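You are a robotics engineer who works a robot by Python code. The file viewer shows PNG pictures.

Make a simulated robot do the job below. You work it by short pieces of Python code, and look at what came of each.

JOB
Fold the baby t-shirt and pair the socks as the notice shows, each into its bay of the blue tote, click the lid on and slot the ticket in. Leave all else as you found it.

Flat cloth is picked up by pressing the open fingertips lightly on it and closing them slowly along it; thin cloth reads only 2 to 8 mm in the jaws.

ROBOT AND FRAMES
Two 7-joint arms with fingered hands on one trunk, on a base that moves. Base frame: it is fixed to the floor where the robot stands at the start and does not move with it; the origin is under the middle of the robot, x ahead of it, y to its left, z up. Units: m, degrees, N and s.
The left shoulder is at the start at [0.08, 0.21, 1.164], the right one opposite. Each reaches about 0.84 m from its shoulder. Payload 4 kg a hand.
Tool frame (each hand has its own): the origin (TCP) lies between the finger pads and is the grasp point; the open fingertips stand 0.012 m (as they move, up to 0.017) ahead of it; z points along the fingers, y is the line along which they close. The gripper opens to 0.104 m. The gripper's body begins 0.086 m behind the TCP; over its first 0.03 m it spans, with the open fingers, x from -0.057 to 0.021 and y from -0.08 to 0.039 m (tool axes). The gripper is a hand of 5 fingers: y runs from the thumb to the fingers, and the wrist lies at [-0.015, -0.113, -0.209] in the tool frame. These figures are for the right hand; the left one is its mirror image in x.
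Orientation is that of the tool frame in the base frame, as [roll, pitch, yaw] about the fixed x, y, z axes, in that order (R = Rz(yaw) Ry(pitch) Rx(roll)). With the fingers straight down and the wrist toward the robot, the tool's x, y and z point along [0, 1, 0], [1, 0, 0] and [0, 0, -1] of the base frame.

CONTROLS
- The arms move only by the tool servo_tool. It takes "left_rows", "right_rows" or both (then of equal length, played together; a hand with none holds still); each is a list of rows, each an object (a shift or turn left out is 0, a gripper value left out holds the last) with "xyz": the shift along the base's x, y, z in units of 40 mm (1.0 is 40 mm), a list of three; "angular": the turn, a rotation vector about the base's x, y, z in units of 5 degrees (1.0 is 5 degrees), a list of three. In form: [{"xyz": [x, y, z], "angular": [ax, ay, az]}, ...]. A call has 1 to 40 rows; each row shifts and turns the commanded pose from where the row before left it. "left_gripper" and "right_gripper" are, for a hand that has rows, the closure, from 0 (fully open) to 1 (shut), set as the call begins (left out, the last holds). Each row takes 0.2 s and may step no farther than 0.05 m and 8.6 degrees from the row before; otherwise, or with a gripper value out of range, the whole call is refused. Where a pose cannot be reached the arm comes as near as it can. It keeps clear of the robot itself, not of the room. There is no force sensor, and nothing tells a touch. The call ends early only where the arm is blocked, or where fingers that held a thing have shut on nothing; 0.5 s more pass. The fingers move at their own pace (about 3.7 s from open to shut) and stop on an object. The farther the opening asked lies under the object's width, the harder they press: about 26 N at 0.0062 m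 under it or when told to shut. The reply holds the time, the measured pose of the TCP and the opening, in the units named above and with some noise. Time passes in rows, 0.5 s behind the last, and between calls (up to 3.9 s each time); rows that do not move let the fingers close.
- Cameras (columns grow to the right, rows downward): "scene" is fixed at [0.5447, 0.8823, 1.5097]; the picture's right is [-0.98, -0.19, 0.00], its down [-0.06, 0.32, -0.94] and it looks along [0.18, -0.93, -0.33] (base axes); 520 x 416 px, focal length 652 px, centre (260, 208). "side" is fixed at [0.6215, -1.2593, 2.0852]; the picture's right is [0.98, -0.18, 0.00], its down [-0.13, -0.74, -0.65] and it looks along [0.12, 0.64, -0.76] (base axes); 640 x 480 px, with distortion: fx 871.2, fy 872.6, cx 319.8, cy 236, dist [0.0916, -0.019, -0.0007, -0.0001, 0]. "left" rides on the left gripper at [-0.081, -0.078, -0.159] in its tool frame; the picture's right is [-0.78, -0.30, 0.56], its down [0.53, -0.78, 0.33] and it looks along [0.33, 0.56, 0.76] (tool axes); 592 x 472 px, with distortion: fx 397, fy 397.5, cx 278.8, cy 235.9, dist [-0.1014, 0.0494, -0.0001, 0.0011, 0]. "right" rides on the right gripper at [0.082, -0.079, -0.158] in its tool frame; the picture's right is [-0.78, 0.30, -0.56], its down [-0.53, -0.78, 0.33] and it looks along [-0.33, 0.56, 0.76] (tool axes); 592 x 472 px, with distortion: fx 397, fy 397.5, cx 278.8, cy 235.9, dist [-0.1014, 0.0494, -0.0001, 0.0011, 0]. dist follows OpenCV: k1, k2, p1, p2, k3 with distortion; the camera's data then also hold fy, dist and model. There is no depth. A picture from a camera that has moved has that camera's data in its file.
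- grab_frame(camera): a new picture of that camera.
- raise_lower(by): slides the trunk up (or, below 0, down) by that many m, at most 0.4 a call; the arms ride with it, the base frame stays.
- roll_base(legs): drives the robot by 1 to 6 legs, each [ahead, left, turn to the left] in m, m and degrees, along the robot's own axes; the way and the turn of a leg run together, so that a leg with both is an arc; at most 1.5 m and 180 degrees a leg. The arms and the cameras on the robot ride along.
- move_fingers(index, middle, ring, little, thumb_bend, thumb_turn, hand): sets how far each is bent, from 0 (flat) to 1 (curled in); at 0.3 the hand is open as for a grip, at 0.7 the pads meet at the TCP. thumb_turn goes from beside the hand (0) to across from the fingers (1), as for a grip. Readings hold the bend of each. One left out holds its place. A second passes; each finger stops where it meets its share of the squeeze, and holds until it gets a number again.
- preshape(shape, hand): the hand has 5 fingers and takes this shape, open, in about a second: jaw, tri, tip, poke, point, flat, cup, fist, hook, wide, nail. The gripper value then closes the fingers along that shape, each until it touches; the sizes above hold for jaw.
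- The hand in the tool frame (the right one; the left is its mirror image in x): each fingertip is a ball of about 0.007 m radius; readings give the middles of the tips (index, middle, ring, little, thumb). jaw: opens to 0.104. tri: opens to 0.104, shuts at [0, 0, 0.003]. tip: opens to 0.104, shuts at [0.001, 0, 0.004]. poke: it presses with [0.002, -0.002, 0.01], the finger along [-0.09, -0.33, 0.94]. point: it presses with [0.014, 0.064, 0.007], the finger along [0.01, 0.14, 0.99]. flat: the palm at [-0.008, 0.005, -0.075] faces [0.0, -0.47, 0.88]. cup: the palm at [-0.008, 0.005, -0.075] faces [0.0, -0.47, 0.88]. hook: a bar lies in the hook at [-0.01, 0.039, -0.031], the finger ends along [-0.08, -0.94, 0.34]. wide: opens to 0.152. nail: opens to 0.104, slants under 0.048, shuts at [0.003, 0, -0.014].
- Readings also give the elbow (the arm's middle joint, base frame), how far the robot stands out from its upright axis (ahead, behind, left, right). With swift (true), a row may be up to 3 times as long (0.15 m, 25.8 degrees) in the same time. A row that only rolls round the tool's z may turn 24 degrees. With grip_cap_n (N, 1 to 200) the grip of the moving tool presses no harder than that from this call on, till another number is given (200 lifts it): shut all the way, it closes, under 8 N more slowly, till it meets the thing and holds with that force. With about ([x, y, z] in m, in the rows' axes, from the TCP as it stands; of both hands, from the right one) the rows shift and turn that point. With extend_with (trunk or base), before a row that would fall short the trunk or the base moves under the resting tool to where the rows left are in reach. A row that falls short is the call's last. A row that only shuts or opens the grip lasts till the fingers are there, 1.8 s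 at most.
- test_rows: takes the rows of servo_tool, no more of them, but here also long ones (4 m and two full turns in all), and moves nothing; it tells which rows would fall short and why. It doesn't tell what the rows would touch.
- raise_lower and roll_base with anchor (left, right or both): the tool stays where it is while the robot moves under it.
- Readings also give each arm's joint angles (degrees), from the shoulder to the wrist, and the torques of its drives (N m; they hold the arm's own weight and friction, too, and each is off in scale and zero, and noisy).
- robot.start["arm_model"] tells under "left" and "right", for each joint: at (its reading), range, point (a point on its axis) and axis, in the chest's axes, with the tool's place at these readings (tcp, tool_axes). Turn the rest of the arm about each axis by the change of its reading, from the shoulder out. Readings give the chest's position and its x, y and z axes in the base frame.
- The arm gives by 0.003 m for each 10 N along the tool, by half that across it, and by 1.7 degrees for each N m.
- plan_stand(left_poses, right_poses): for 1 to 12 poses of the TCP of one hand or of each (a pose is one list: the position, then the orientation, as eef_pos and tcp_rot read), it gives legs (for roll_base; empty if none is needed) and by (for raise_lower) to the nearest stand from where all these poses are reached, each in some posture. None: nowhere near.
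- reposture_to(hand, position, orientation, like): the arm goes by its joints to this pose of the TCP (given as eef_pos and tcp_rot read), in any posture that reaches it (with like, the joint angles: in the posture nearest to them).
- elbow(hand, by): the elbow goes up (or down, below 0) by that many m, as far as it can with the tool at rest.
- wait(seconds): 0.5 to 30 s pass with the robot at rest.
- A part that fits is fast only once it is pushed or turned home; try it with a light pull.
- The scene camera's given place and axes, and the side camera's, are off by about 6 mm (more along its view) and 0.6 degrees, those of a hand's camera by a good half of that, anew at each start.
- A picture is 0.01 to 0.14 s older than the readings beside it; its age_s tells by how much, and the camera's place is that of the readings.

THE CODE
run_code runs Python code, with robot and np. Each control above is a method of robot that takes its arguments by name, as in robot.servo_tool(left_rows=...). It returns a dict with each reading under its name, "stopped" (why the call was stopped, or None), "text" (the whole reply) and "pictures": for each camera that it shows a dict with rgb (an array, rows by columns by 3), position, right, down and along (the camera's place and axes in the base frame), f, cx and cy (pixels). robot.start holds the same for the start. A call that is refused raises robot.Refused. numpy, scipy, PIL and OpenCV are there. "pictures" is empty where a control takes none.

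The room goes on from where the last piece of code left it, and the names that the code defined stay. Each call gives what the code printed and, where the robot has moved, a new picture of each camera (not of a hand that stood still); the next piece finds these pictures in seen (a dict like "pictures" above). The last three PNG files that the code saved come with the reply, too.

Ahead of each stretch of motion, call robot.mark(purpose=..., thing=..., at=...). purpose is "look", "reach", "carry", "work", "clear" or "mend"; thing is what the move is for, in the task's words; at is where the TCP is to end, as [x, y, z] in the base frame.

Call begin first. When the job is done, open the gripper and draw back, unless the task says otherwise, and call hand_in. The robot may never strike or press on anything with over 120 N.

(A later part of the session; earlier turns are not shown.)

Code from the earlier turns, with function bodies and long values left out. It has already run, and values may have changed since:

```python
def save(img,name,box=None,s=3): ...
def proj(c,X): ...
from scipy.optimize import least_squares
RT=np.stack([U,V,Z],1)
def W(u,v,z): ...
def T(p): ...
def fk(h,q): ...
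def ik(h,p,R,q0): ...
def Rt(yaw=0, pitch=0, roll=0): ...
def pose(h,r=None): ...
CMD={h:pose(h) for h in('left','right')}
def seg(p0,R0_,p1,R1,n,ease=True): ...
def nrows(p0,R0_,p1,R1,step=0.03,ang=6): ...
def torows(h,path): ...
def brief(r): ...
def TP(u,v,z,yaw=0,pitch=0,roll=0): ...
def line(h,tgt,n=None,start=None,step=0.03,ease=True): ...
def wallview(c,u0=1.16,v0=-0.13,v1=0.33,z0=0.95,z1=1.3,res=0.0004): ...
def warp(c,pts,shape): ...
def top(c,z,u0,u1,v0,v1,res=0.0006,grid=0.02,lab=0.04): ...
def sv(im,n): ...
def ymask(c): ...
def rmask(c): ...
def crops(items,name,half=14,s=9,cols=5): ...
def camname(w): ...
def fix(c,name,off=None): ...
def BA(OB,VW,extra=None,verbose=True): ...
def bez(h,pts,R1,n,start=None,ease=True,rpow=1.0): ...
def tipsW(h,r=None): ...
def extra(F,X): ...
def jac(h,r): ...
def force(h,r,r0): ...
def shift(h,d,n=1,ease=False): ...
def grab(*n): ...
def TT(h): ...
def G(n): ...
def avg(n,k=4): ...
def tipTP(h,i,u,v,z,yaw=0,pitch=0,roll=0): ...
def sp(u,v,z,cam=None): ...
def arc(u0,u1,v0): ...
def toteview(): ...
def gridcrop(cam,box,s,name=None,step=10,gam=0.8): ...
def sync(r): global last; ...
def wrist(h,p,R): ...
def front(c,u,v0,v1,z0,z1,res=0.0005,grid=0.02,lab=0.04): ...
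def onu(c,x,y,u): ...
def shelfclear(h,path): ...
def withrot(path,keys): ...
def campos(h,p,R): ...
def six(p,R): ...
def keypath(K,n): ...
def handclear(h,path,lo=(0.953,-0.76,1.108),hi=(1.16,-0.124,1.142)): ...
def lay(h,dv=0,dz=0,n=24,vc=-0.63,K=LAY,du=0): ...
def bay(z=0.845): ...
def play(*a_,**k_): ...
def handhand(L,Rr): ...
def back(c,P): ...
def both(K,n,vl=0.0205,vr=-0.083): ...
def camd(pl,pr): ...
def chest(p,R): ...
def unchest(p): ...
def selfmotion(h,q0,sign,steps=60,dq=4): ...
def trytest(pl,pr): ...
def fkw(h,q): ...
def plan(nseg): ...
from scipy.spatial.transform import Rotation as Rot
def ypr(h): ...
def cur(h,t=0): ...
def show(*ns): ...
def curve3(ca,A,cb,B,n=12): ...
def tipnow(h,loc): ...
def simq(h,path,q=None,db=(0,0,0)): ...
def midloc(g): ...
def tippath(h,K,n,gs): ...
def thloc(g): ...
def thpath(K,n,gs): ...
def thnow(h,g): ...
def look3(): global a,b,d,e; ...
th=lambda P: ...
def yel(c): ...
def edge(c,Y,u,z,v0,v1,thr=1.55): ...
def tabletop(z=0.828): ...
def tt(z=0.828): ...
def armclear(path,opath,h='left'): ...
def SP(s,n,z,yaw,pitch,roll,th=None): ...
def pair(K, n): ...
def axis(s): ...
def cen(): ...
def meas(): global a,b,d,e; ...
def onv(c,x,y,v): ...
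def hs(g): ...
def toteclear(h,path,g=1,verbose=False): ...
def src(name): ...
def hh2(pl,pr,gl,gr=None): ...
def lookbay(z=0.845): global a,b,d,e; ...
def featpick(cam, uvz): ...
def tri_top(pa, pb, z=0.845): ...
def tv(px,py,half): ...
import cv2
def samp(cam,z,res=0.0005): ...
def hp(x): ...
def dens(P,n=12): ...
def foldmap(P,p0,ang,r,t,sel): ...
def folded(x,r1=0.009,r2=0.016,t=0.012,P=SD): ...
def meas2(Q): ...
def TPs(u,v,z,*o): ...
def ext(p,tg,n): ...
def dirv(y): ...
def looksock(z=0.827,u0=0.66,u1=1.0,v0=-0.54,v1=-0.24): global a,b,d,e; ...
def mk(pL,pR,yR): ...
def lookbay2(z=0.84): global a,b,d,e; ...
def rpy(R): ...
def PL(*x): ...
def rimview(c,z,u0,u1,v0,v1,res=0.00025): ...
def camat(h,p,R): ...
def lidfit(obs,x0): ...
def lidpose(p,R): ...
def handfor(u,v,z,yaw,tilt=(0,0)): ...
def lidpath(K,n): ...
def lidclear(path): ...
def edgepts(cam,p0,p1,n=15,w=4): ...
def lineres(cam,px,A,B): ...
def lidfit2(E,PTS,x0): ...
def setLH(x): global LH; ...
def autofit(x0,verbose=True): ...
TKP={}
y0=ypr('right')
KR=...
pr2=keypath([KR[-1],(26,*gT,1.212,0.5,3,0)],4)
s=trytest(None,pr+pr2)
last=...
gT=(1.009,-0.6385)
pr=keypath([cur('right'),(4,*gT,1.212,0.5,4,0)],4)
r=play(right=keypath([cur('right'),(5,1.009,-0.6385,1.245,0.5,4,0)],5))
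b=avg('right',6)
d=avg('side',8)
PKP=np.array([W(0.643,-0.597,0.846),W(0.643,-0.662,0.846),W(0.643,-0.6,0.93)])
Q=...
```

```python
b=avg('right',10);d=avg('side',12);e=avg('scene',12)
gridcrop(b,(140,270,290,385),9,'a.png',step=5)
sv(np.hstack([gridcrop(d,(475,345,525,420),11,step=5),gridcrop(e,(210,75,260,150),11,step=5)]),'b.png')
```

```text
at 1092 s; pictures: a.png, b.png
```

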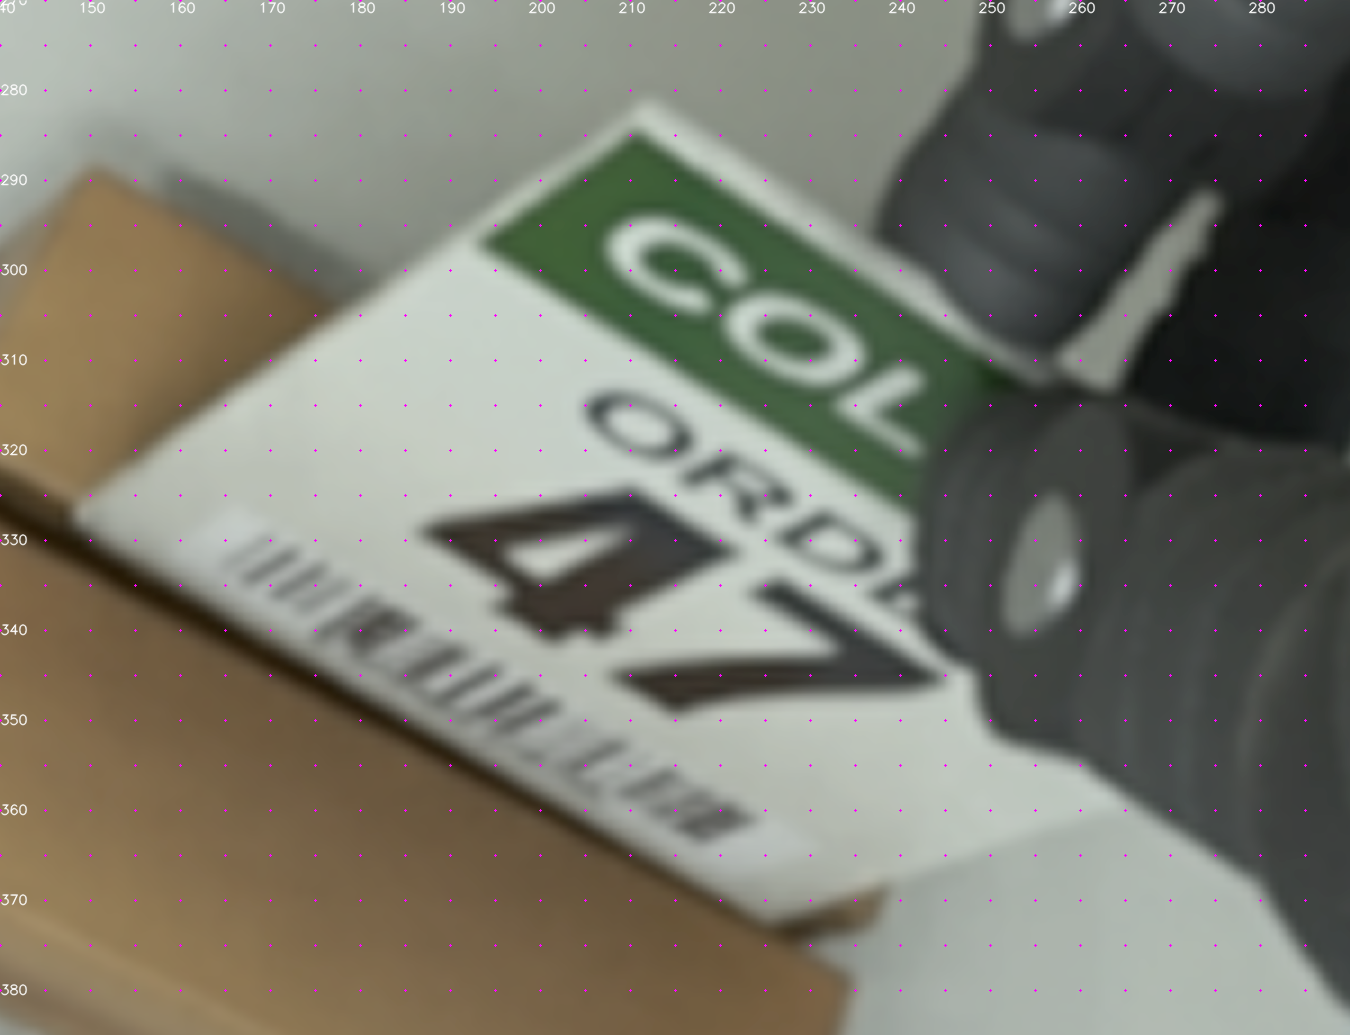

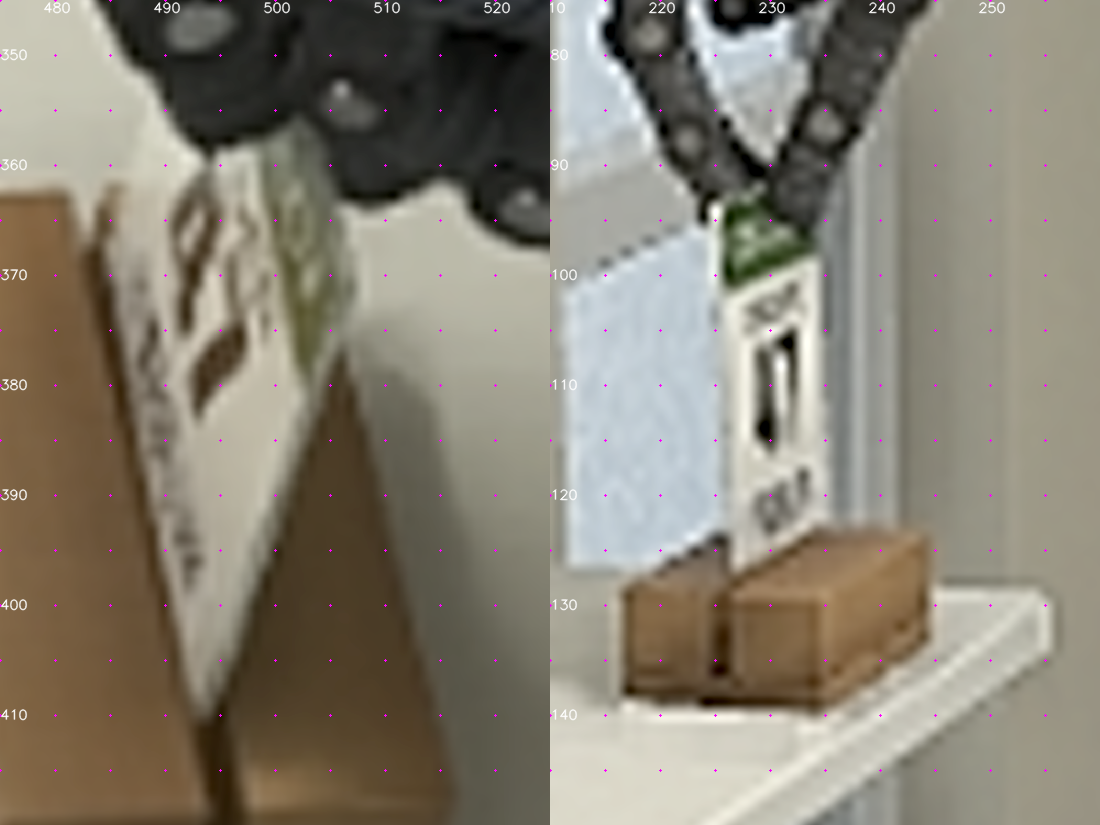

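```python
robot.mark(purpose="mend",thing="ticket",at=W(1.0068,-0.6385,1.204).tolist())
r=play(right=keypath([cur('right'),(4,1.009,-0.6385,1.228,0.5,4,0)],4),quiet=True)
b=avg('right',4);d=avg('side',6);e=avg('scene',6)
sv(np.hstack([gridcrop(d,(440,280,560,440),5,step=10),cv2.resize(gridcrop(b,(110,230,320,472),3.3,step=10),(693,800))]),'a.png');print(r['right_fingertips'])
```

```text
[[0.0092, 0.0059, 0.0027], [-0.0091, 0.0049, 0.0033], [-0.0249, -0.0041, -0.0658], [-0.037, -0.0058, -0.0696], [0.0005, -0.0067, 0.0029]]
at 1093 s; pictures: scene, right, side, a.png
```

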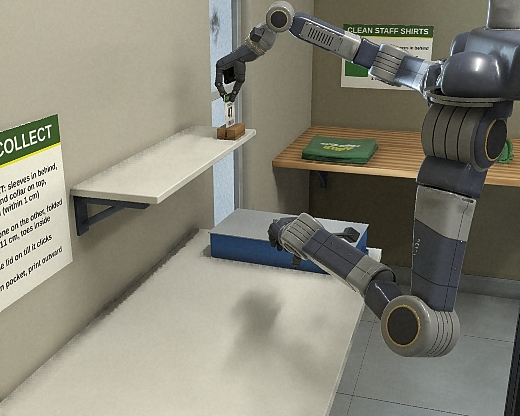

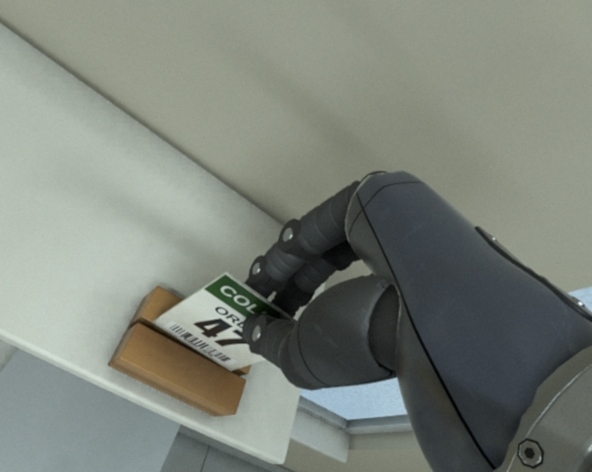

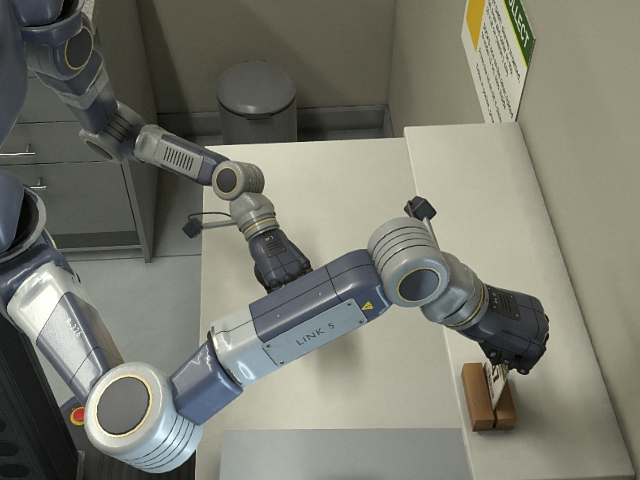

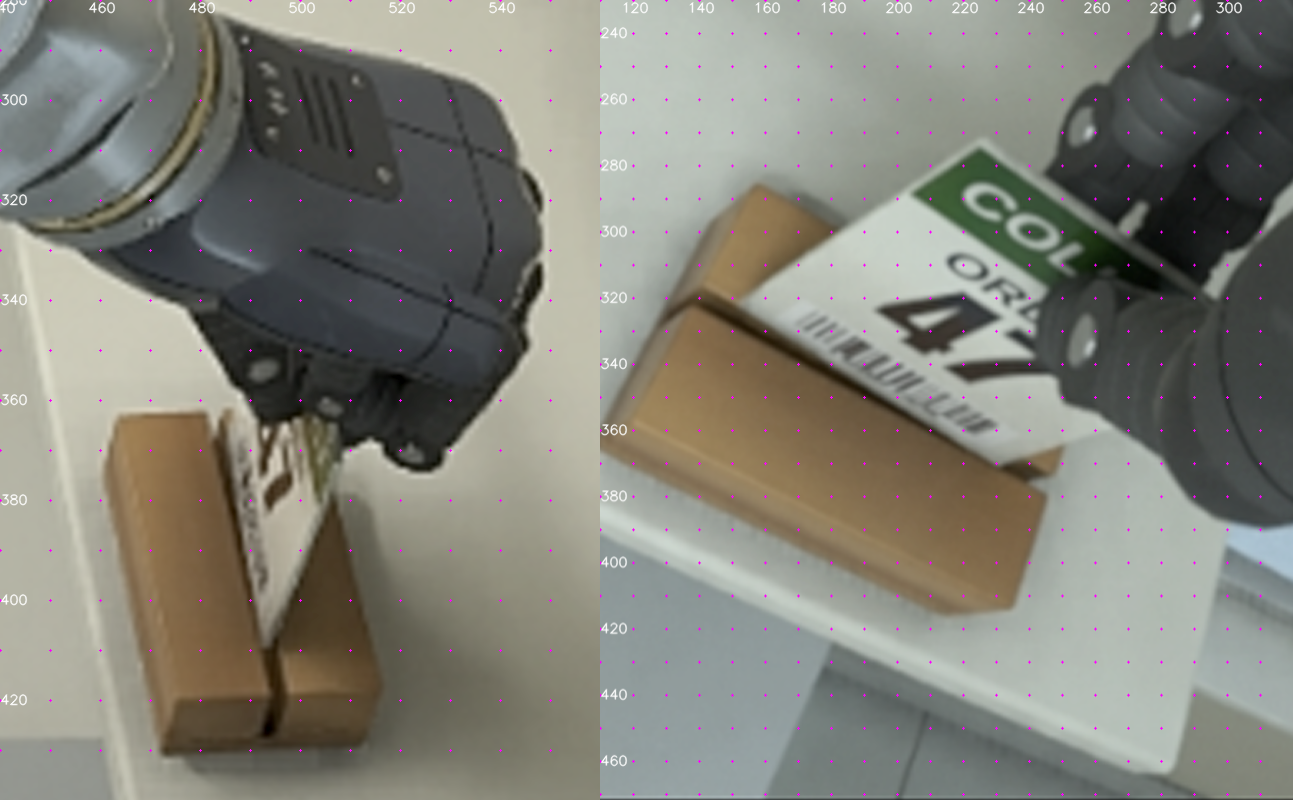

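```python
ref=dict(last)
def cardimg(c):return gridcrop(c,(135,255,290,385),4.5,step=10)
i0=cardimg(avg('right',4))
robot.mark(purpose="carry",thing="ticket",at=W(0.643,-0.628,0.905).tolist())
r=play(right=keypath([cur('right'),(3,1.009,-0.6385,1.238,0.5,4,0)],3),rg=1,grip_cap_n=200);print(r['right_fingertips'],r['right_bend'],force('right',r,ref).round(1))
i1=cardimg(r['pictures']['right']);i2=cardimg(avg('right',4))
sv(np.hstack([i0,i1,i2]),'a.png')
```

```text
t=1094.1 stopped=None
 left T=[ 0.7645 -0.36    0.9404] cmd=[ 0.765 -0.36   0.94 ] gap=0.0273 elbowT=[0.466 0.023 1.016] q=[61.2, 20.9, -97.1, 99.2, 62.4, -39.5, -45.7]
 right T=[ 1.0089 -0.6389  1.2386] cmd=[ 1.009  -0.6385  1.238 ] gap=0.0 elbowT=[ 0.616 -0.739  1.32 ] q=[48.4, 96.3, -66.8, 62.1, 75.2, -73.3, 12.9]
[[0.0092, 0.0059, 0.0027], [-0.0088, 0.0046, 0.0038], [-0.0249, -0.0041, -0.0658], [-0.0374, -0.0056, -0.0705], [0.0001, -0.0054, 0.0015]] [0.7, 0.7, 1.0, 1.0, 0.72, 1.0] [-3.3 -0.2 -6.1]
Traceback (most recent call last):
  File "code383", line 6, in <module>
    i1=cardimg(r['pictures']['right']);i2=cardimg(avg('right',4))
               ~~~~~~~~~~~~~^^^^^^^^^
KeyError: 'right'
at 1094 s; pictures: scene, right, side
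```

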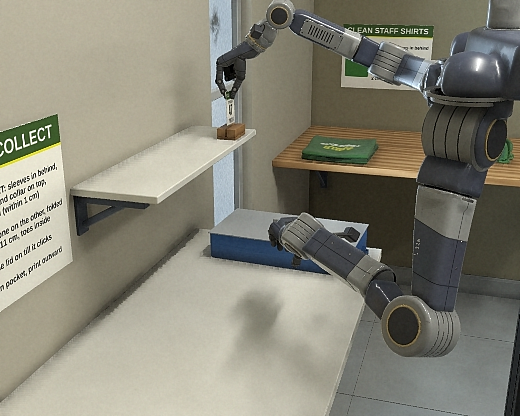

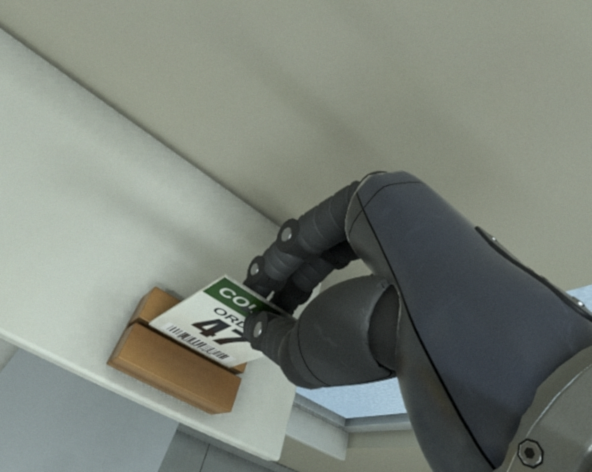

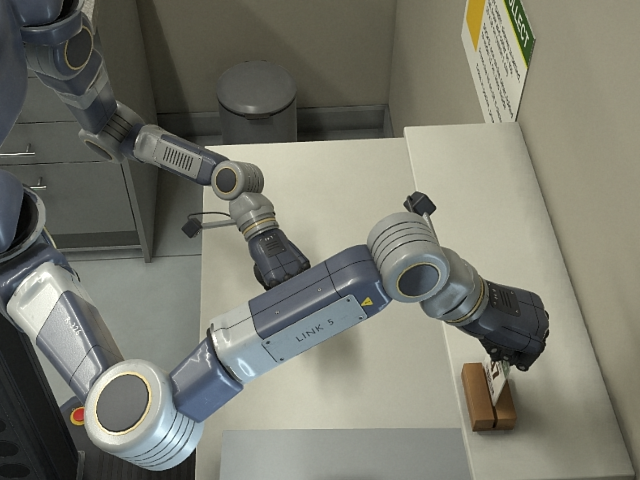

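```python
b1=avg('right',6)
r=robot.wait(seconds=1.5);last={**last,**r};print(r['right_fingertips'],r['right_bend'])
b2=avg('right',6)
sv(np.hstack([i0,cardimg(b1),cardimg(b2)]),'a.png')
import cv2
g1,g2=[np.asarray(c['rgb'],'f4')[280:350,185:245].mean(2) for c in(b1,b2)];print(cv2.phaseCorrelate(g1,g2))
```

```text
[[0.0029, 0.0067, 0.0029], [-0.0091, 0.0025, 0.0029], [-0.0249, -0.0041, -0.0658], [-0.0374, -0.0056, -0.0705], [0.0001, -0.0054, 0.0015]] [0.7, 0.71, 1.0, 1.0, 0.71, 1.0]
((-0.6249401565570452, 0.3387356821126488), 0.21180421202271074)
at 1096 s; pictures: scene, side
```

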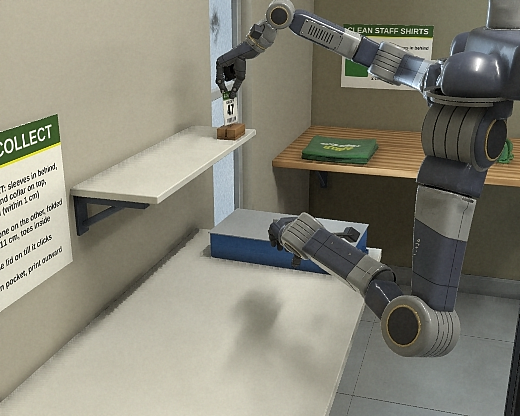

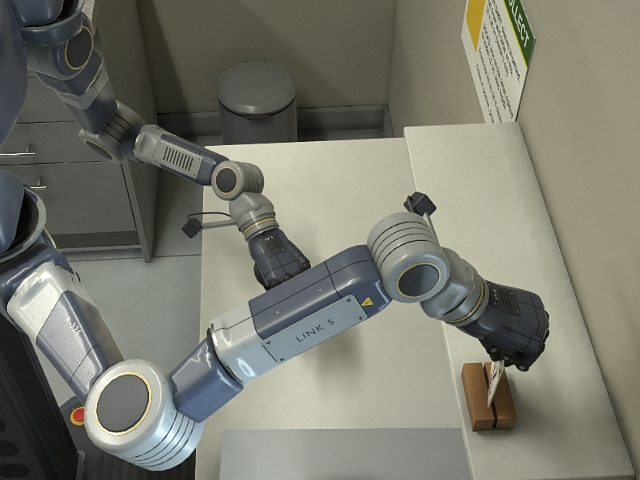

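```python
b=avg('right',6);d=avg('side',8);e=avg('scene',8)
sv(np.hstack([i0,cardimg(b1),cardimg(b)]),'a.png')
sv(np.hstack([gridcrop(d,(470,345,525,420),11,step=5),gridcrop(e,(210,75,260,150),11,step=5)]),'b.png')
```

```text
at 1096 s; pictures: b.png
```

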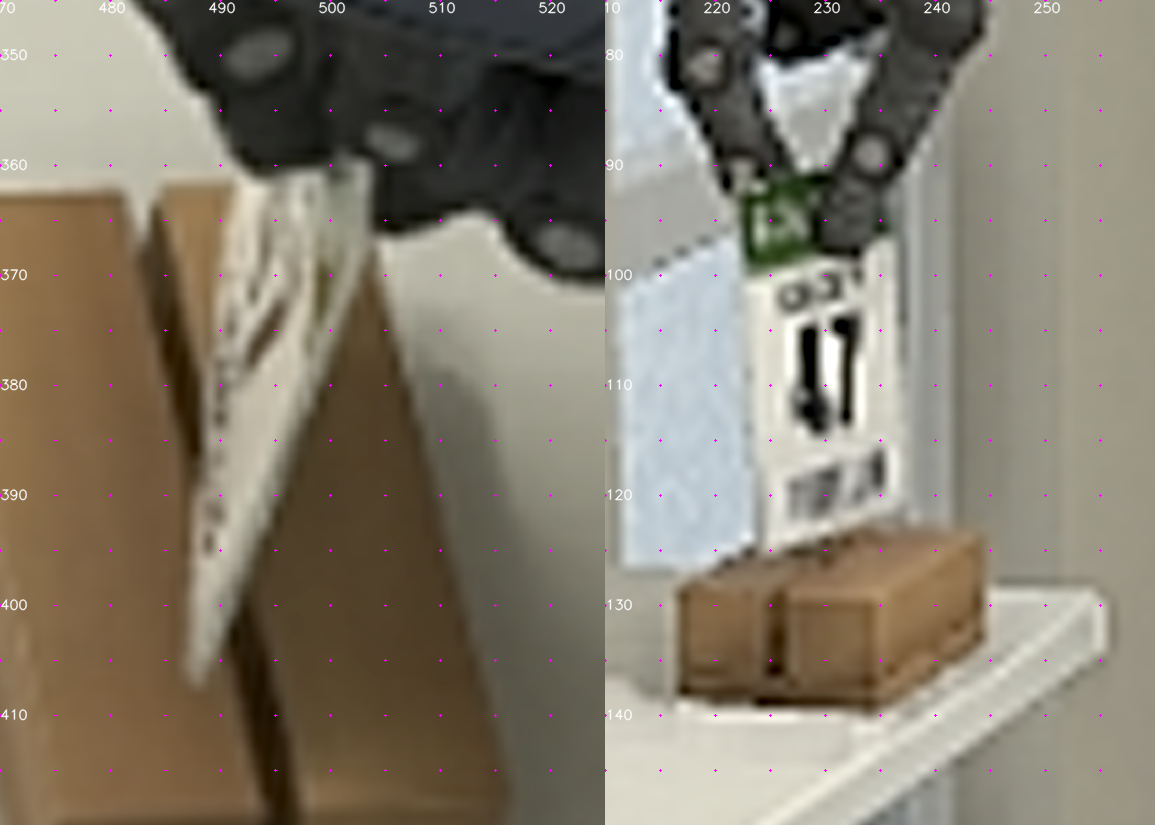

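```python
im=np.hstack([i0,cardimg(b1),cardimg(b)]);sv(im[:,:2000],'c.png')
gridcrop(b,(140,255,290,385),8,'a.png',step=5)
```

```text
at 1096 s; pictures: c.png, a.png
```

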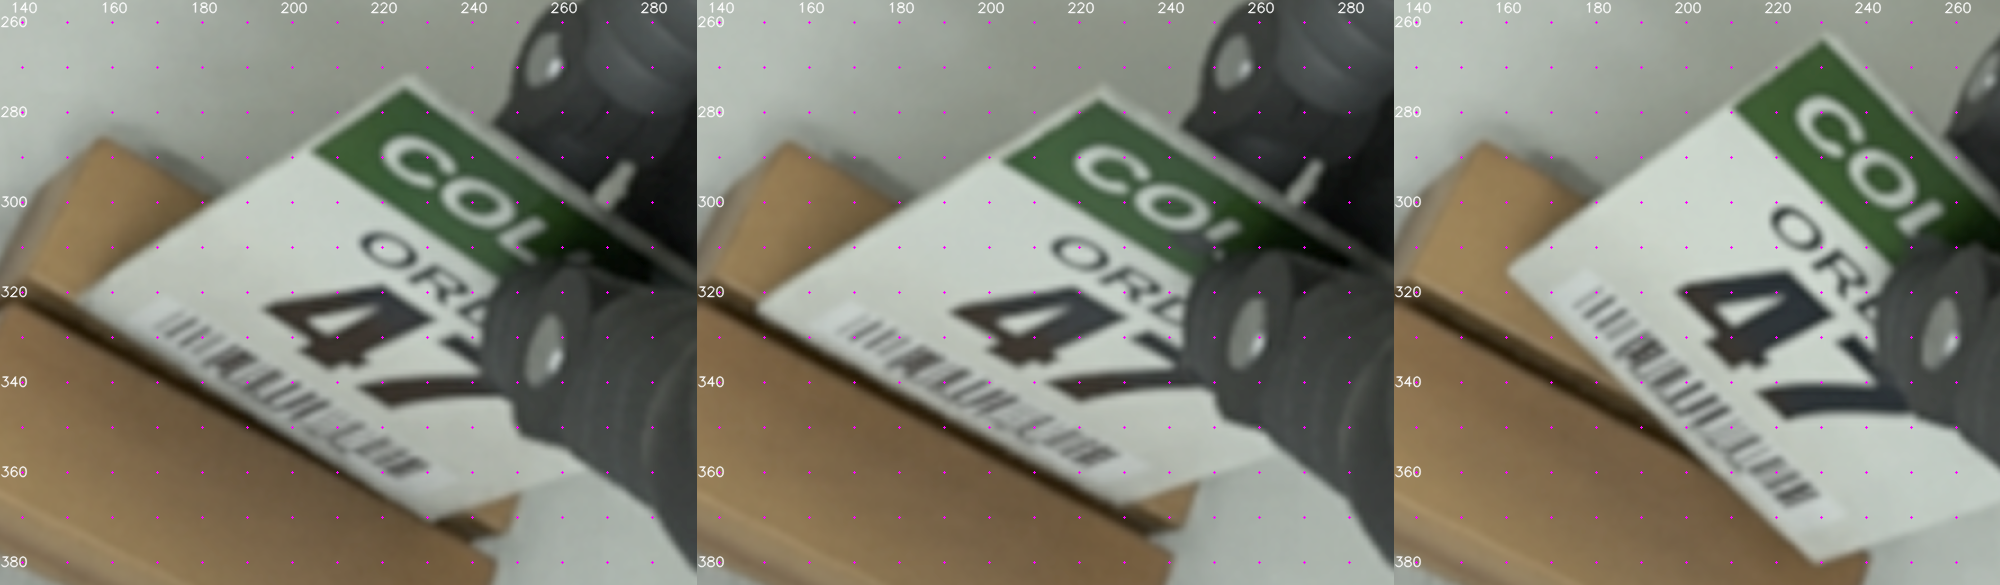

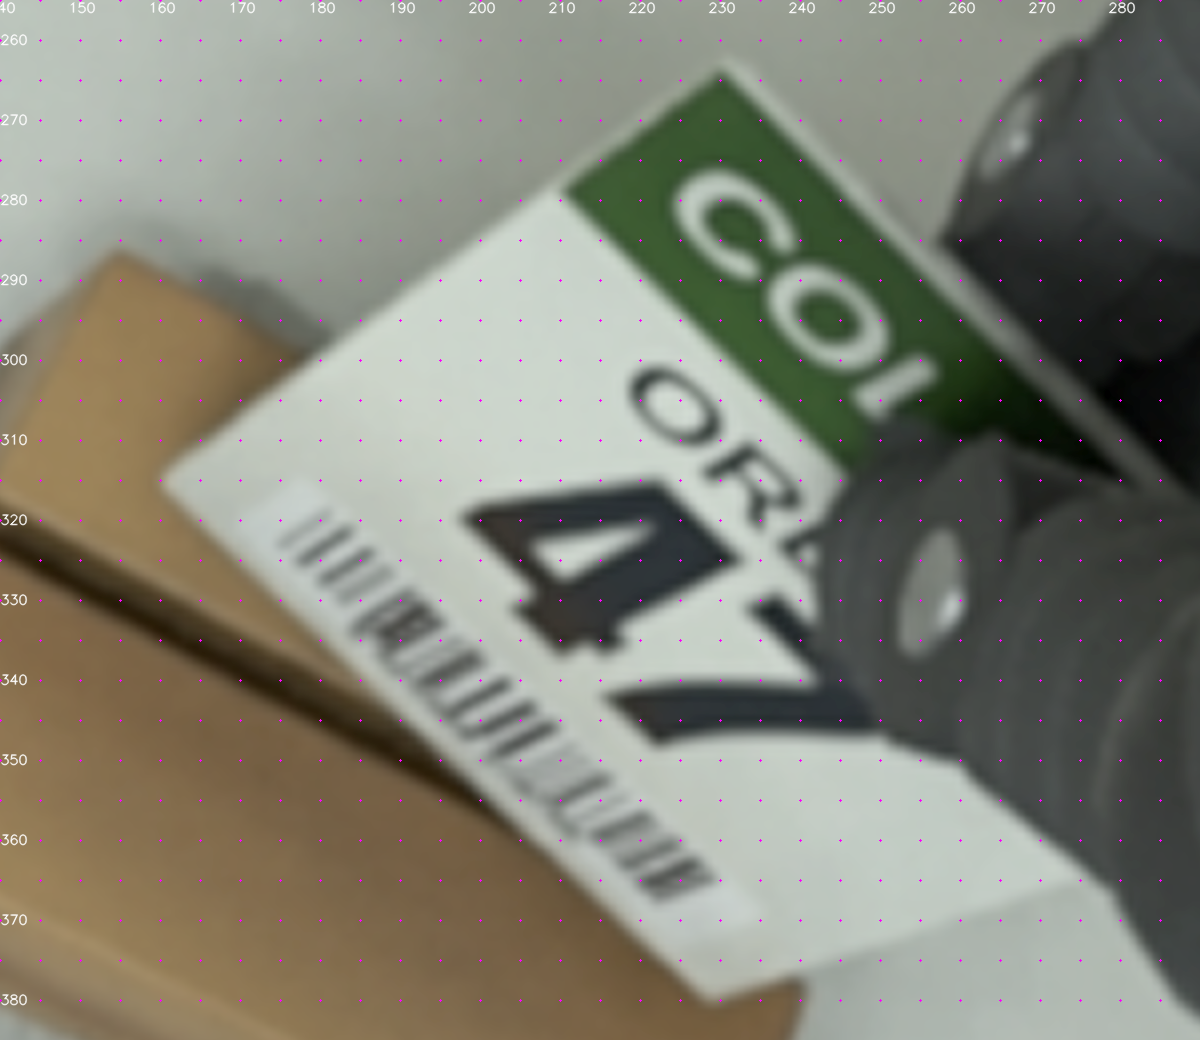

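```python
def cardR(x):return RT@Rot.from_euler('z',x[3],degrees=True).as_matrix()@Rot.from_rotvec([x[5],x[4],0],degrees=True).as_matrix()
def cardfit(PT,E,x0,H=None):
    # card frame: origin mid of the top edge on the printed face; +y left, +z up, +x into the card
    def res(x):
        R=cardR(x);c=W(*x[:3]);h=H or x[6];C=lambda k:c+R@np.array({'TL':(0,0.03,0),'TR':(0,-0.03,0),'GL':(0,0.03,-0.0196),'GR':(0,-0.03,-0.0196),'BL':(0,0.03,-h),'BR':(0,-0.03,-h)}[k]);o=[]
        for cam,k,px,w in PT:o+=list(w*(np.ravel(proj(cam,C(k)[None]))[:2]-np.array(px)))
        for cam,k1,k2,px in E:o.append(lineres(cam,px,C(k1),C(k2)))
        return np.r_[o,(x[6]-0.087)*30]
    o=least_squares(res,x0,x_scale=[.001,.001,.001,1,1,1,.001]);cov=np.linalg.inv(o.jac.T@o.jac)*0.16
    return o.x,o.fun,np.sqrt(np.diag(cov))
PT=[(b,'TL',(230,263.7),1),(b,'GL',(210,279),1),(b,'BL',(160.3,315.5),1),(b,'BR',(228.7,381),1),(d,'BR',(486.8,407.5),0.5),(e,'BL',(224.3,124.7),0.5),(e,'TL',(222.5,92.5),0.5)]
E=[(b,'TL','TR',(279.5,314)),(b,'GL','GR',(245.5,313.7)),(b,'TR','BR',(273,365.3))]
xc,f_,sd=cardfit(PT,E,[1.008,-0.639,1.25,-17,2,0,0.087]);print(xc.round(4),sd.round(4),f_.round(1))
def setCH(xc):
    global CH
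    p,R=CMD['right'];Rc_=cardR(xc);CH=(R.T@(W(*xc[:3])+Rc_@np.array([0.001,0,-xc[6]])-p),R.T@Rc_)
def handcard(u,v,z,yaw=0,pitch=0,roll=0):  # pose of the middle of the card's bottom edge
    R=cardR([0,0,0,yaw,pitch,roll])@CH[1].T;return W(u,v,z)-R@CH[0],R
setCH(xc);print(CH[0].round(4))
p,R=handcard(0.643,-0.628,0.95);CMD_=CMD['right'];CMD['right']=(p,R);yp=ypr('right');CMD['right']=CMD_;print(T(p).round(3),np.round(yp,1))
db=np.array([-0.20,-0.08,0])
KR=[cur('right'),(3,0.985,-0.635,1.256,3,5,0),(8,0.885,-0.60,1.215,10,7,0),(15,*(T(p)-db),*yp)]
pr=keypath(KR,15);s=trytest(None,pr);print(s,handclear('right',pr),hh2([CMD['left']]*15,pr,0.75,1),simq('right',pr)[-1].round(0))
print([T(p_+R_@CH[0]).round(3).tolist() for p_,R_ in pr[:9]])
```

```text
[  1.0092  -0.6389   1.2468 -15.7722   3.6195  -0.5165   0.0824] [0.0007 0.0004 0.001  0.2797 0.6126 0.2131 0.0012] [ 0.3 -0.1 -0.2 -0.2 -0.3 -0.1  0.2 -0.2  0.3  0.3  0.   0.4 -0.3  0.3 -0.2  0.5 -0.5 -0.1]
[ 0.0001 -0.0091  0.0731]
[ 0.642 -0.628  1.024] [16.3  7.6 -0.5]
every row is in reach 0.053 0.1603 [ 78.  62. -90. 112.  51. -57.  18.   0.]
[[1.0, -0.638, 1.174], [0.992, -0.637, 1.18], [0.982, -0.635, 1.182], [0.967, -0.631, 1.18], [0.945, -0.625, 1.174], [0.921, -0.617, 1.165], [0.899, -0.608, 1.153], [0.885, -0.6, 1.141], [0.876, -0.593, 1.126]]
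at 1096 s; pictures: scene, side
```

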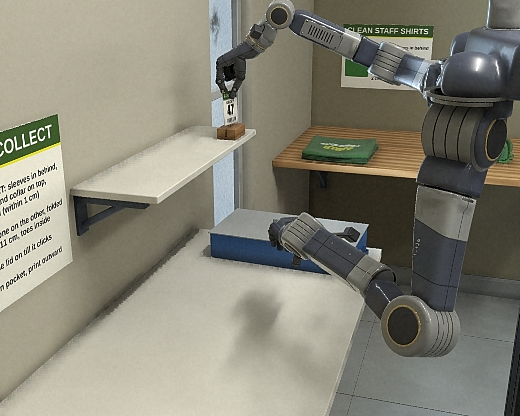

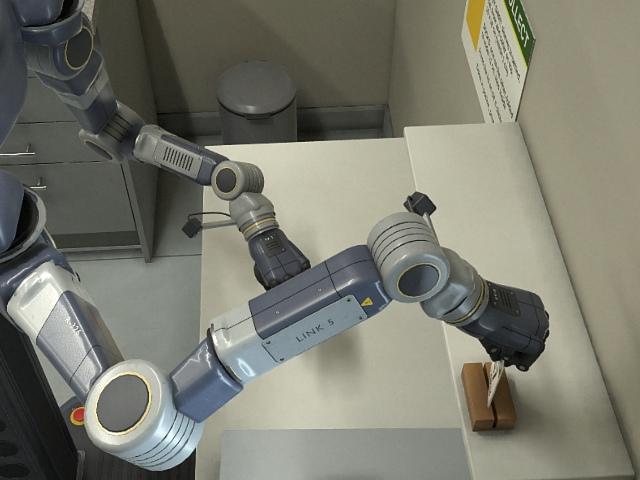

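```python
def depth(c,pts_,p,R):
    PT=[(c,k,px,1) for k,px in zip(('TL','GL','BL','BR'),pts_)]
    x,f_,sd=cardfit(PT,[],[1.008,-0.639,1.25,-8,2,0,0.085],H=0.084);return x.round(4),(R.T@(W(*x[:3])-p)).round(4),np.abs(f_).max().round(1)
p,R=CMD['right']
print(depth(b1,[(224.3,277.3),(202.5,290.7),(148.5,324),(228.5,367.5)],p,R))
print(depth(b,[(230,263.7),(210,279),(160.3,315.5),(228.7,381)],p,R))
print(depth(b1,[(225.3,274.5),(203.5,289),(152,322),(231.5,370.5)],p,R))
```

```text
(array([ 1.0089, -0.6392,  1.2466,  0.6248,  3.1045,  2.7897,  0.087 ]), array([-0.0007,  0.0005, -0.0086]), np.float64(0.1))
(array([  1.0087,  -0.6387,   1.2472, -16.1511,   2.8329,  -0.7803,   0.087 ]), array([-0.0002,  0.0003, -0.0092]), np.float64(0.2))
(array([ 1.0065, -0.638 ,  1.2506, -2.6046,  2.144 ,  1.3823,  0.087 ]), array([ 0.0005, -0.0016, -0.0127]), np.float64(0.4))
at 1096 s; pictures: none, as the robot has not moved
```

```python
print(cur('right'), cur('left'))
try:
    print(len(pr), pr[-1])
except Exception as e: print('err',e)
import inspect
cr=avg('right',3)
save(cr['rgb'],'r0.png') if False else None
from PIL import Image
Image.fromarray(np.asarray(cr['rgb']).astype(np.uint8)).save('r0.png')
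```

```text
(0, np.float64(1.0090000000000001), np.float64(-0.6385), np.float64(1.238), np.float64(0.5000000000000007), np.float64(4.0), np.float64(0.0)) (0, np.float64(0.7650000000000001), np.float64(-0.36000000000000004), np.float64(0.94), np.float64(-65.99999999999999), np.float64(29.99999999999998), np.float64(0.0))
15 (array([ 0.7767, -0.6371,  1.0237]), array([[-0.1724,  0.9761,  0.1322],
       [ 0.985 ,  0.172 ,  0.014 ],
       [-0.009 ,  0.1326, -0.9911]]))
at 1096 s; pictures: r0.png
```

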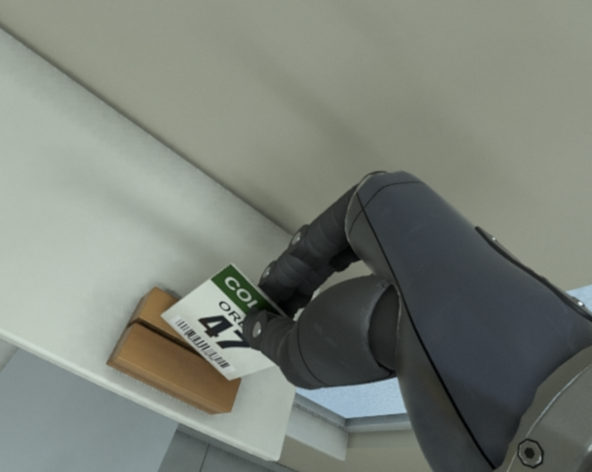

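```python
print([ (np.round(T(p),3)) for p,R in pr][::2])
print(trytest(None,pr) if True else '')
robot.mark(purpose='carry',thing='ticket',at=[float(x) for x in pr[-1][0]])
r=play(right=pr)
c=avg('right',3);sv(cardimg(c),'c1.png')
```

```text
[array([ 1.004, -0.638,  1.248]), array([ 0.985, -0.635,  1.256]), array([ 0.946, -0.625,  1.247]), array([ 0.9  , -0.608,  1.227]), array([ 0.876, -0.593,  1.2  ]), array([ 0.859, -0.578,  1.156]), array([ 0.847, -0.563,  1.096]), array([ 0.842, -0.548,  1.024])]
every row is in reach
t=1099.0 stopped=None
 left T=[ 0.7644 -0.36    0.9399] cmd=[ 0.765 -0.36   0.94 ] gap=0.0273 elbowT=[0.467 0.023 1.016] q=[61.0, 21.0, -96.9, 99.0, 62.5, -39.5, -45.7]
 right T=[ 0.8417 -0.548   1.0238] cmd=[ 0.8422 -0.5476  1.0237] gap=0.0 elbowT=[ 0.468 -0.77   1.163] q=[77.8, 63.8, -90.5, 111.6, 51.5, -56.4, 18.5]
at 1099 s; pictures: scene, right, side, c1.png
```

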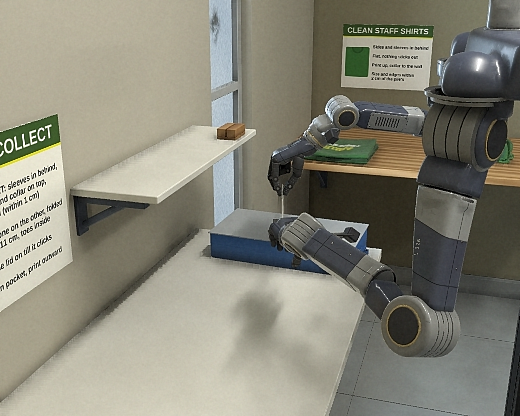

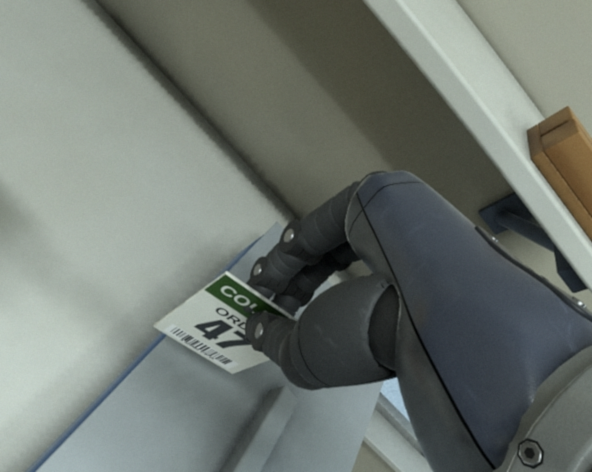

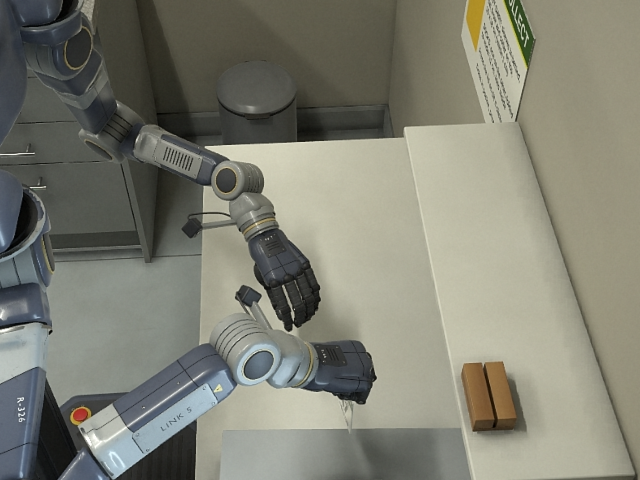

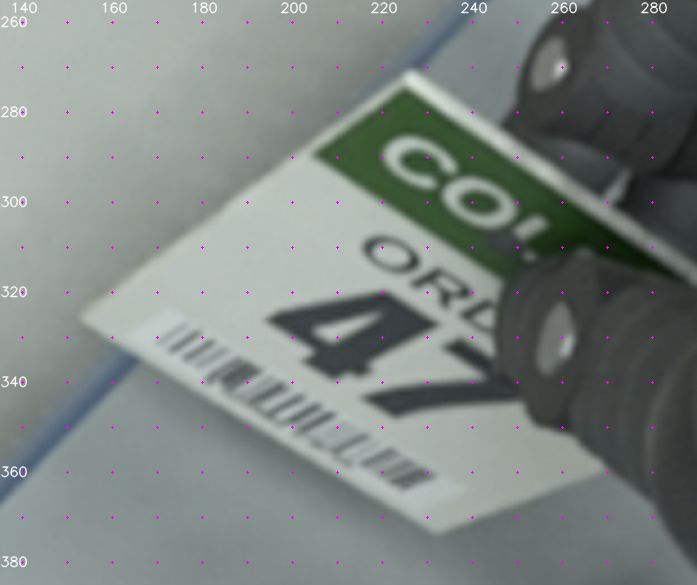

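```python
s=avg('side',3);sc=avg('scene',3)
gridcrop(s,(320,380,390,450),10,'s1.png',step=5);gridcrop(sc,(255,160,315,235),10,'sc1.png',step=5)
xc,f,sd=cardfit([(c,'TL',(225.3,273),1),(c,'GL',(203.8,289.5),0.7),(c,'BL',(152.5,325.5),1),(c,'BR',(232,373.7),1)],[(c,'TL','TR',(262,298)),(c,'BR','TR',(268,359.5))],[0.842,-0.548,1.033,15,0,0,0.084],H=0.084)
print(np.round(xc,4),np.round(f,2),np.round(sd,4))
print(tipsW('right') if True else '')
print(r['text'][-1500:])
```

```text
[ 0.8415 -0.5481  1.0331 13.3055  1.0634  0.2716  0.087 ] [-0.01  0.08  0.3  -0.82 -0.1   0.36  0.02 -0.32  0.34  0.21  0.  ] [0.0008 0.0002 0.0011 0.3017 0.2581 0.1521 0.0133]
[[ 0.7812 -0.6285  1.0211]
 [ 0.7825 -0.6453  1.0211]
 [ 0.7679 -0.6635  1.0888]
 [ 0.768  -0.6761  1.0934]
 [ 0.772  -0.6399  1.0213]]
time: 1099.0
left_eef_pos: [0.72, -0.4421, 0.9399]
left_tcp_rot: [150.2, 0.3, 17.7]
left_finger_gap: 0.0273
left_shape: jaw
left_bend: [0.6, 0.6, 0.6, 0.6, 0.59, 1.0]
left_fingertips: [[-0.0062, 0.0198, 0.0042], [0.011, 0.0203, 0.0033], [0.0276, 0.0199, -0.0001], [0.0432, 0.0225, -0.0118], [0.0004, -0.0218, 0.0023]]
left_joint angles: [61.0, 21.0, -96.9, 99.0, 62.5, -39.5, -45.7]
left_joint torques: [-0.5, 1.97, 1.82, 6.08, 0.48, 1.2, 0.0]
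left_elbow: [0.467, -0.029, 1.016]
right_eef_pos: [0.7761, -0.6375, 1.0238]
right_tcp_rot: [172.6, 0.6, 99.9]
right_finger_gap: 0.0
right_shape: tri
right_bend: [0.7, 0.71, 1.0, 1.0, 0.71, 1.0]
right_fingertips: [[0.008, 0.0062, 0.0034], [-0.0088, 0.0046, 0.0034], [-0.0249, -0.0041, -0.0658], [-0.0374, -0.0056, -0.0705], [-0.0016, -0.0047, 0.0019]]
right_joint angles: [77.8, 63.8, -90.5, 111.6, 51.5, -56.4, 18.5]
right_joint torques: [-0.27, 9.17, 4.88, 3.29, -0.13, 0.76, 0.02]
right_elbow: [0.38, -0.817, 1.163]
right joints allow a turn about the tool's z of: [80.0, -190.0]
trunk travel left (down, up): [-0.67, 0.17]
robot x, y, heading: [0.3181, -0.3272, -6.2]
stands out: [0.54, 0.27, 0.39, 0.55]
chest position: [0.3192, -0.3307, 1.2952]
chest axes: [[0.9939, -0.1107, -0.002], [0.1107, 0.9939, 0.0008], [0.0019, -0.001, 1.0]]
at 1099 s; pictures: s1.png, sc1.png
```

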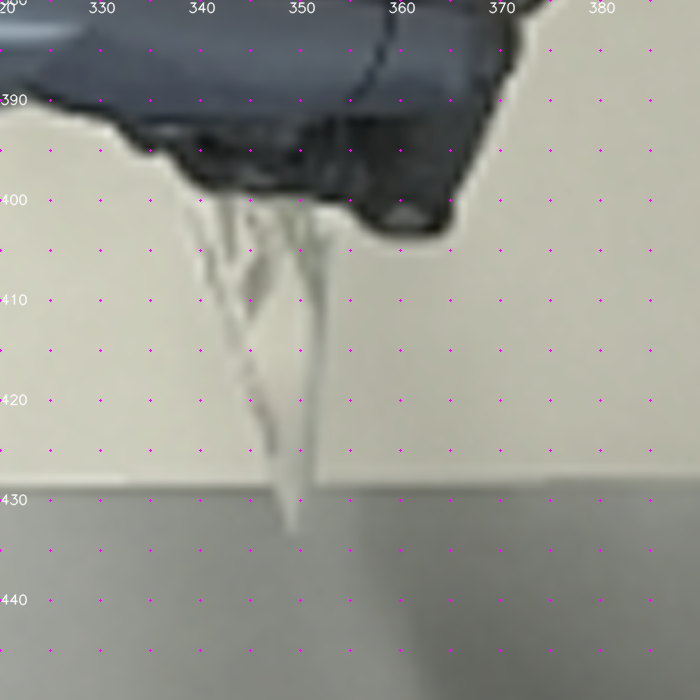

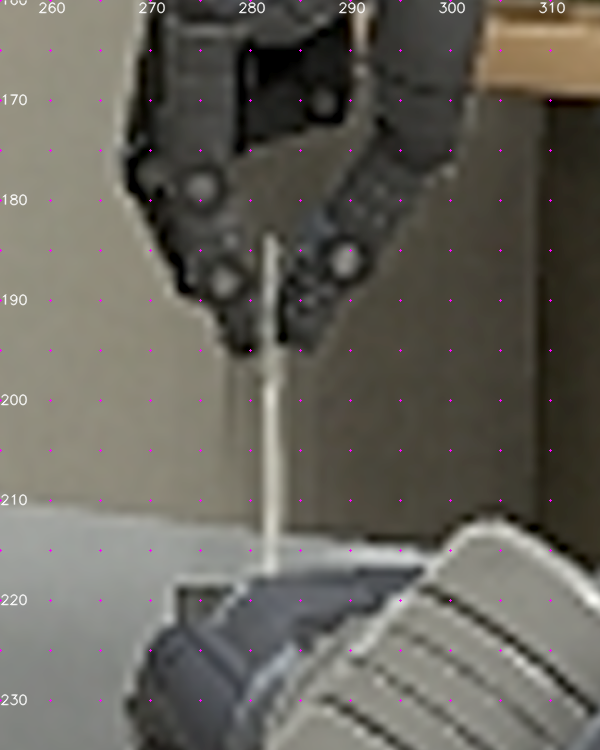

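```python
robot.mark(purpose='carry',thing='ticket',at=[float(x) for x in W(0.642,-0.628,1.024)])
r=robot.roll_base(legs=[[-0.20,-0.08,0]]);sync(r)
print(r['stopped'],cur('right'),cur('left'))
c=avg('right',3);l=avg('left',4);s=avg('side',3);sc=avg('scene',3)
sv(cardimg(c),'c1.png')
Image.fromarray(l['rgb']).save('l1.png')
```

```text
t=1101.2 stopped=None
 left T=[ 0.5635 -0.4406  0.9404] cmd=[ 0.5635 -0.4406  0.9404] gap=0.0273 elbowT=[ 0.266 -0.057  1.016] q=[61.0, 20.9, -97.0, 99.1, 62.5, -39.3, -45.9]
 right T=[ 0.6406 -0.6284  1.0241] cmd=[ 0.6406 -0.6284  1.0241] gap=0.0 elbowT=[ 0.266 -0.85   1.162] q=[78.0, 63.7, -90.6, 111.7, 51.5, -56.2, 18.5]
base [ 0.1528 -0.3748  0.    ] -6.5 [-0.67, 0.17]
None (0, np.float64(0.6405898580758278), np.float64(-0.628403082209493), np.float64(1.0241), np.float64(16.23), np.float64(7.599999999999992), np.float64(-0.6000000000000009)) (0, np.float64(0.56350893627888), np.float64(-0.4405563854194435), np.float64(0.9404), np.float64(-65.97000000000001), np.float64(29.90000000000001), np.float64(0.0))
at 1101 s; pictures: scene, right, left, side, c1.png, l1.png
```

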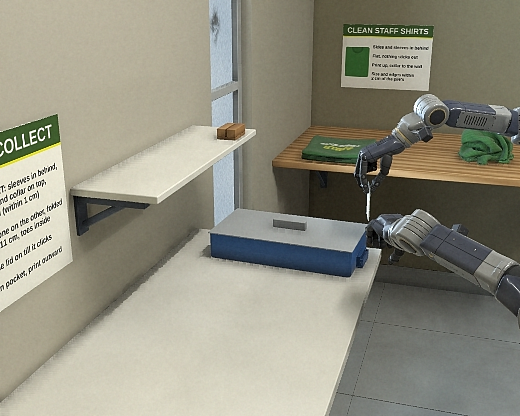

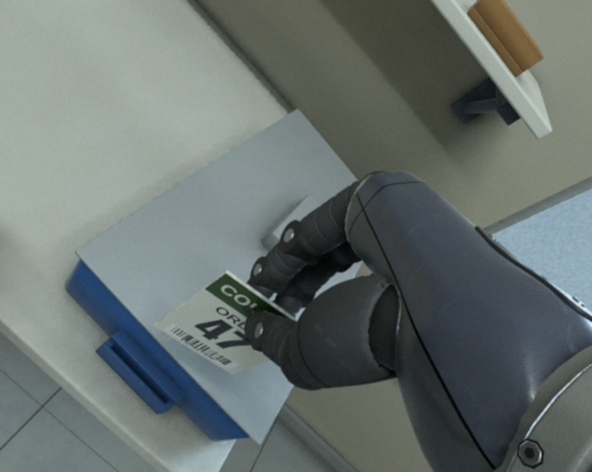

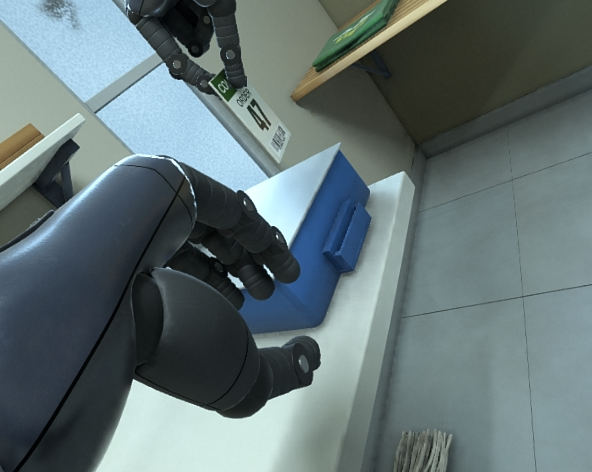

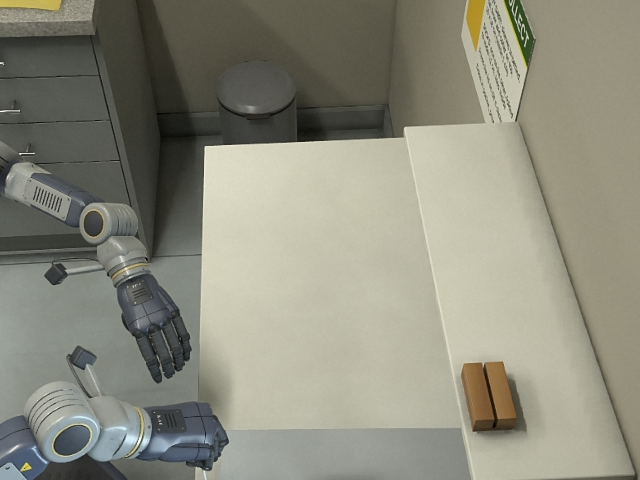

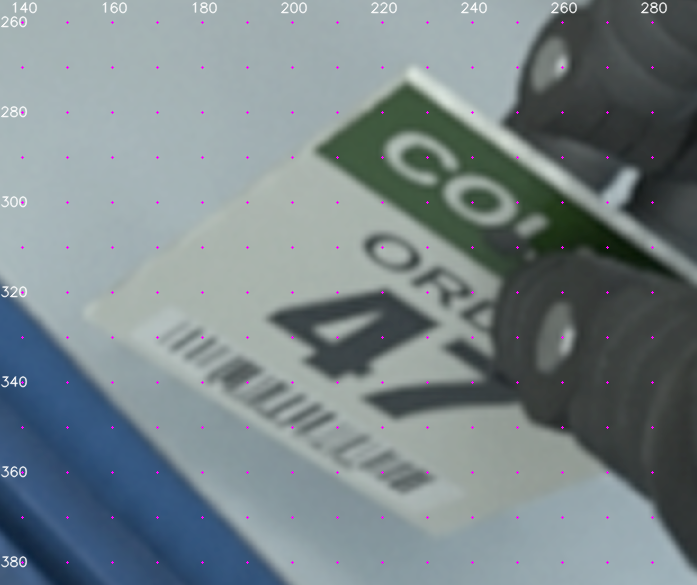

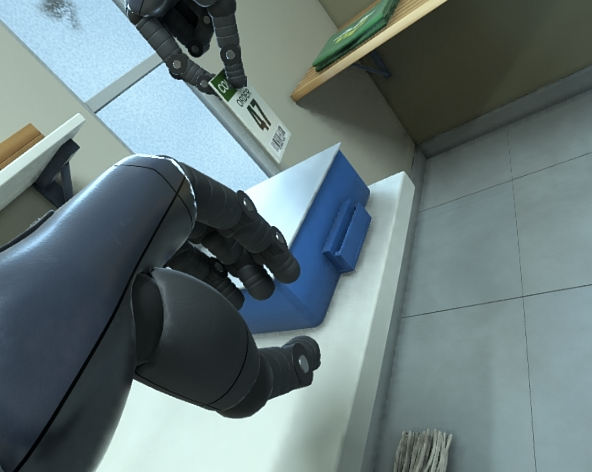

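```python
l=avg('left',8);c=avg('right',8)
gridcrop(l,(310,185,385,285),9,'a.png',step=5,gam=0.6)
gridcrop(c,(85,320,195,425),8,'b.png',step=5,gam=0.55)
gridcrop(l,(200,60,300,170),8,'c.png',step=5,gam=0.8)
```

```text
at 1101 s; pictures: a.png, b.png, c.png
```

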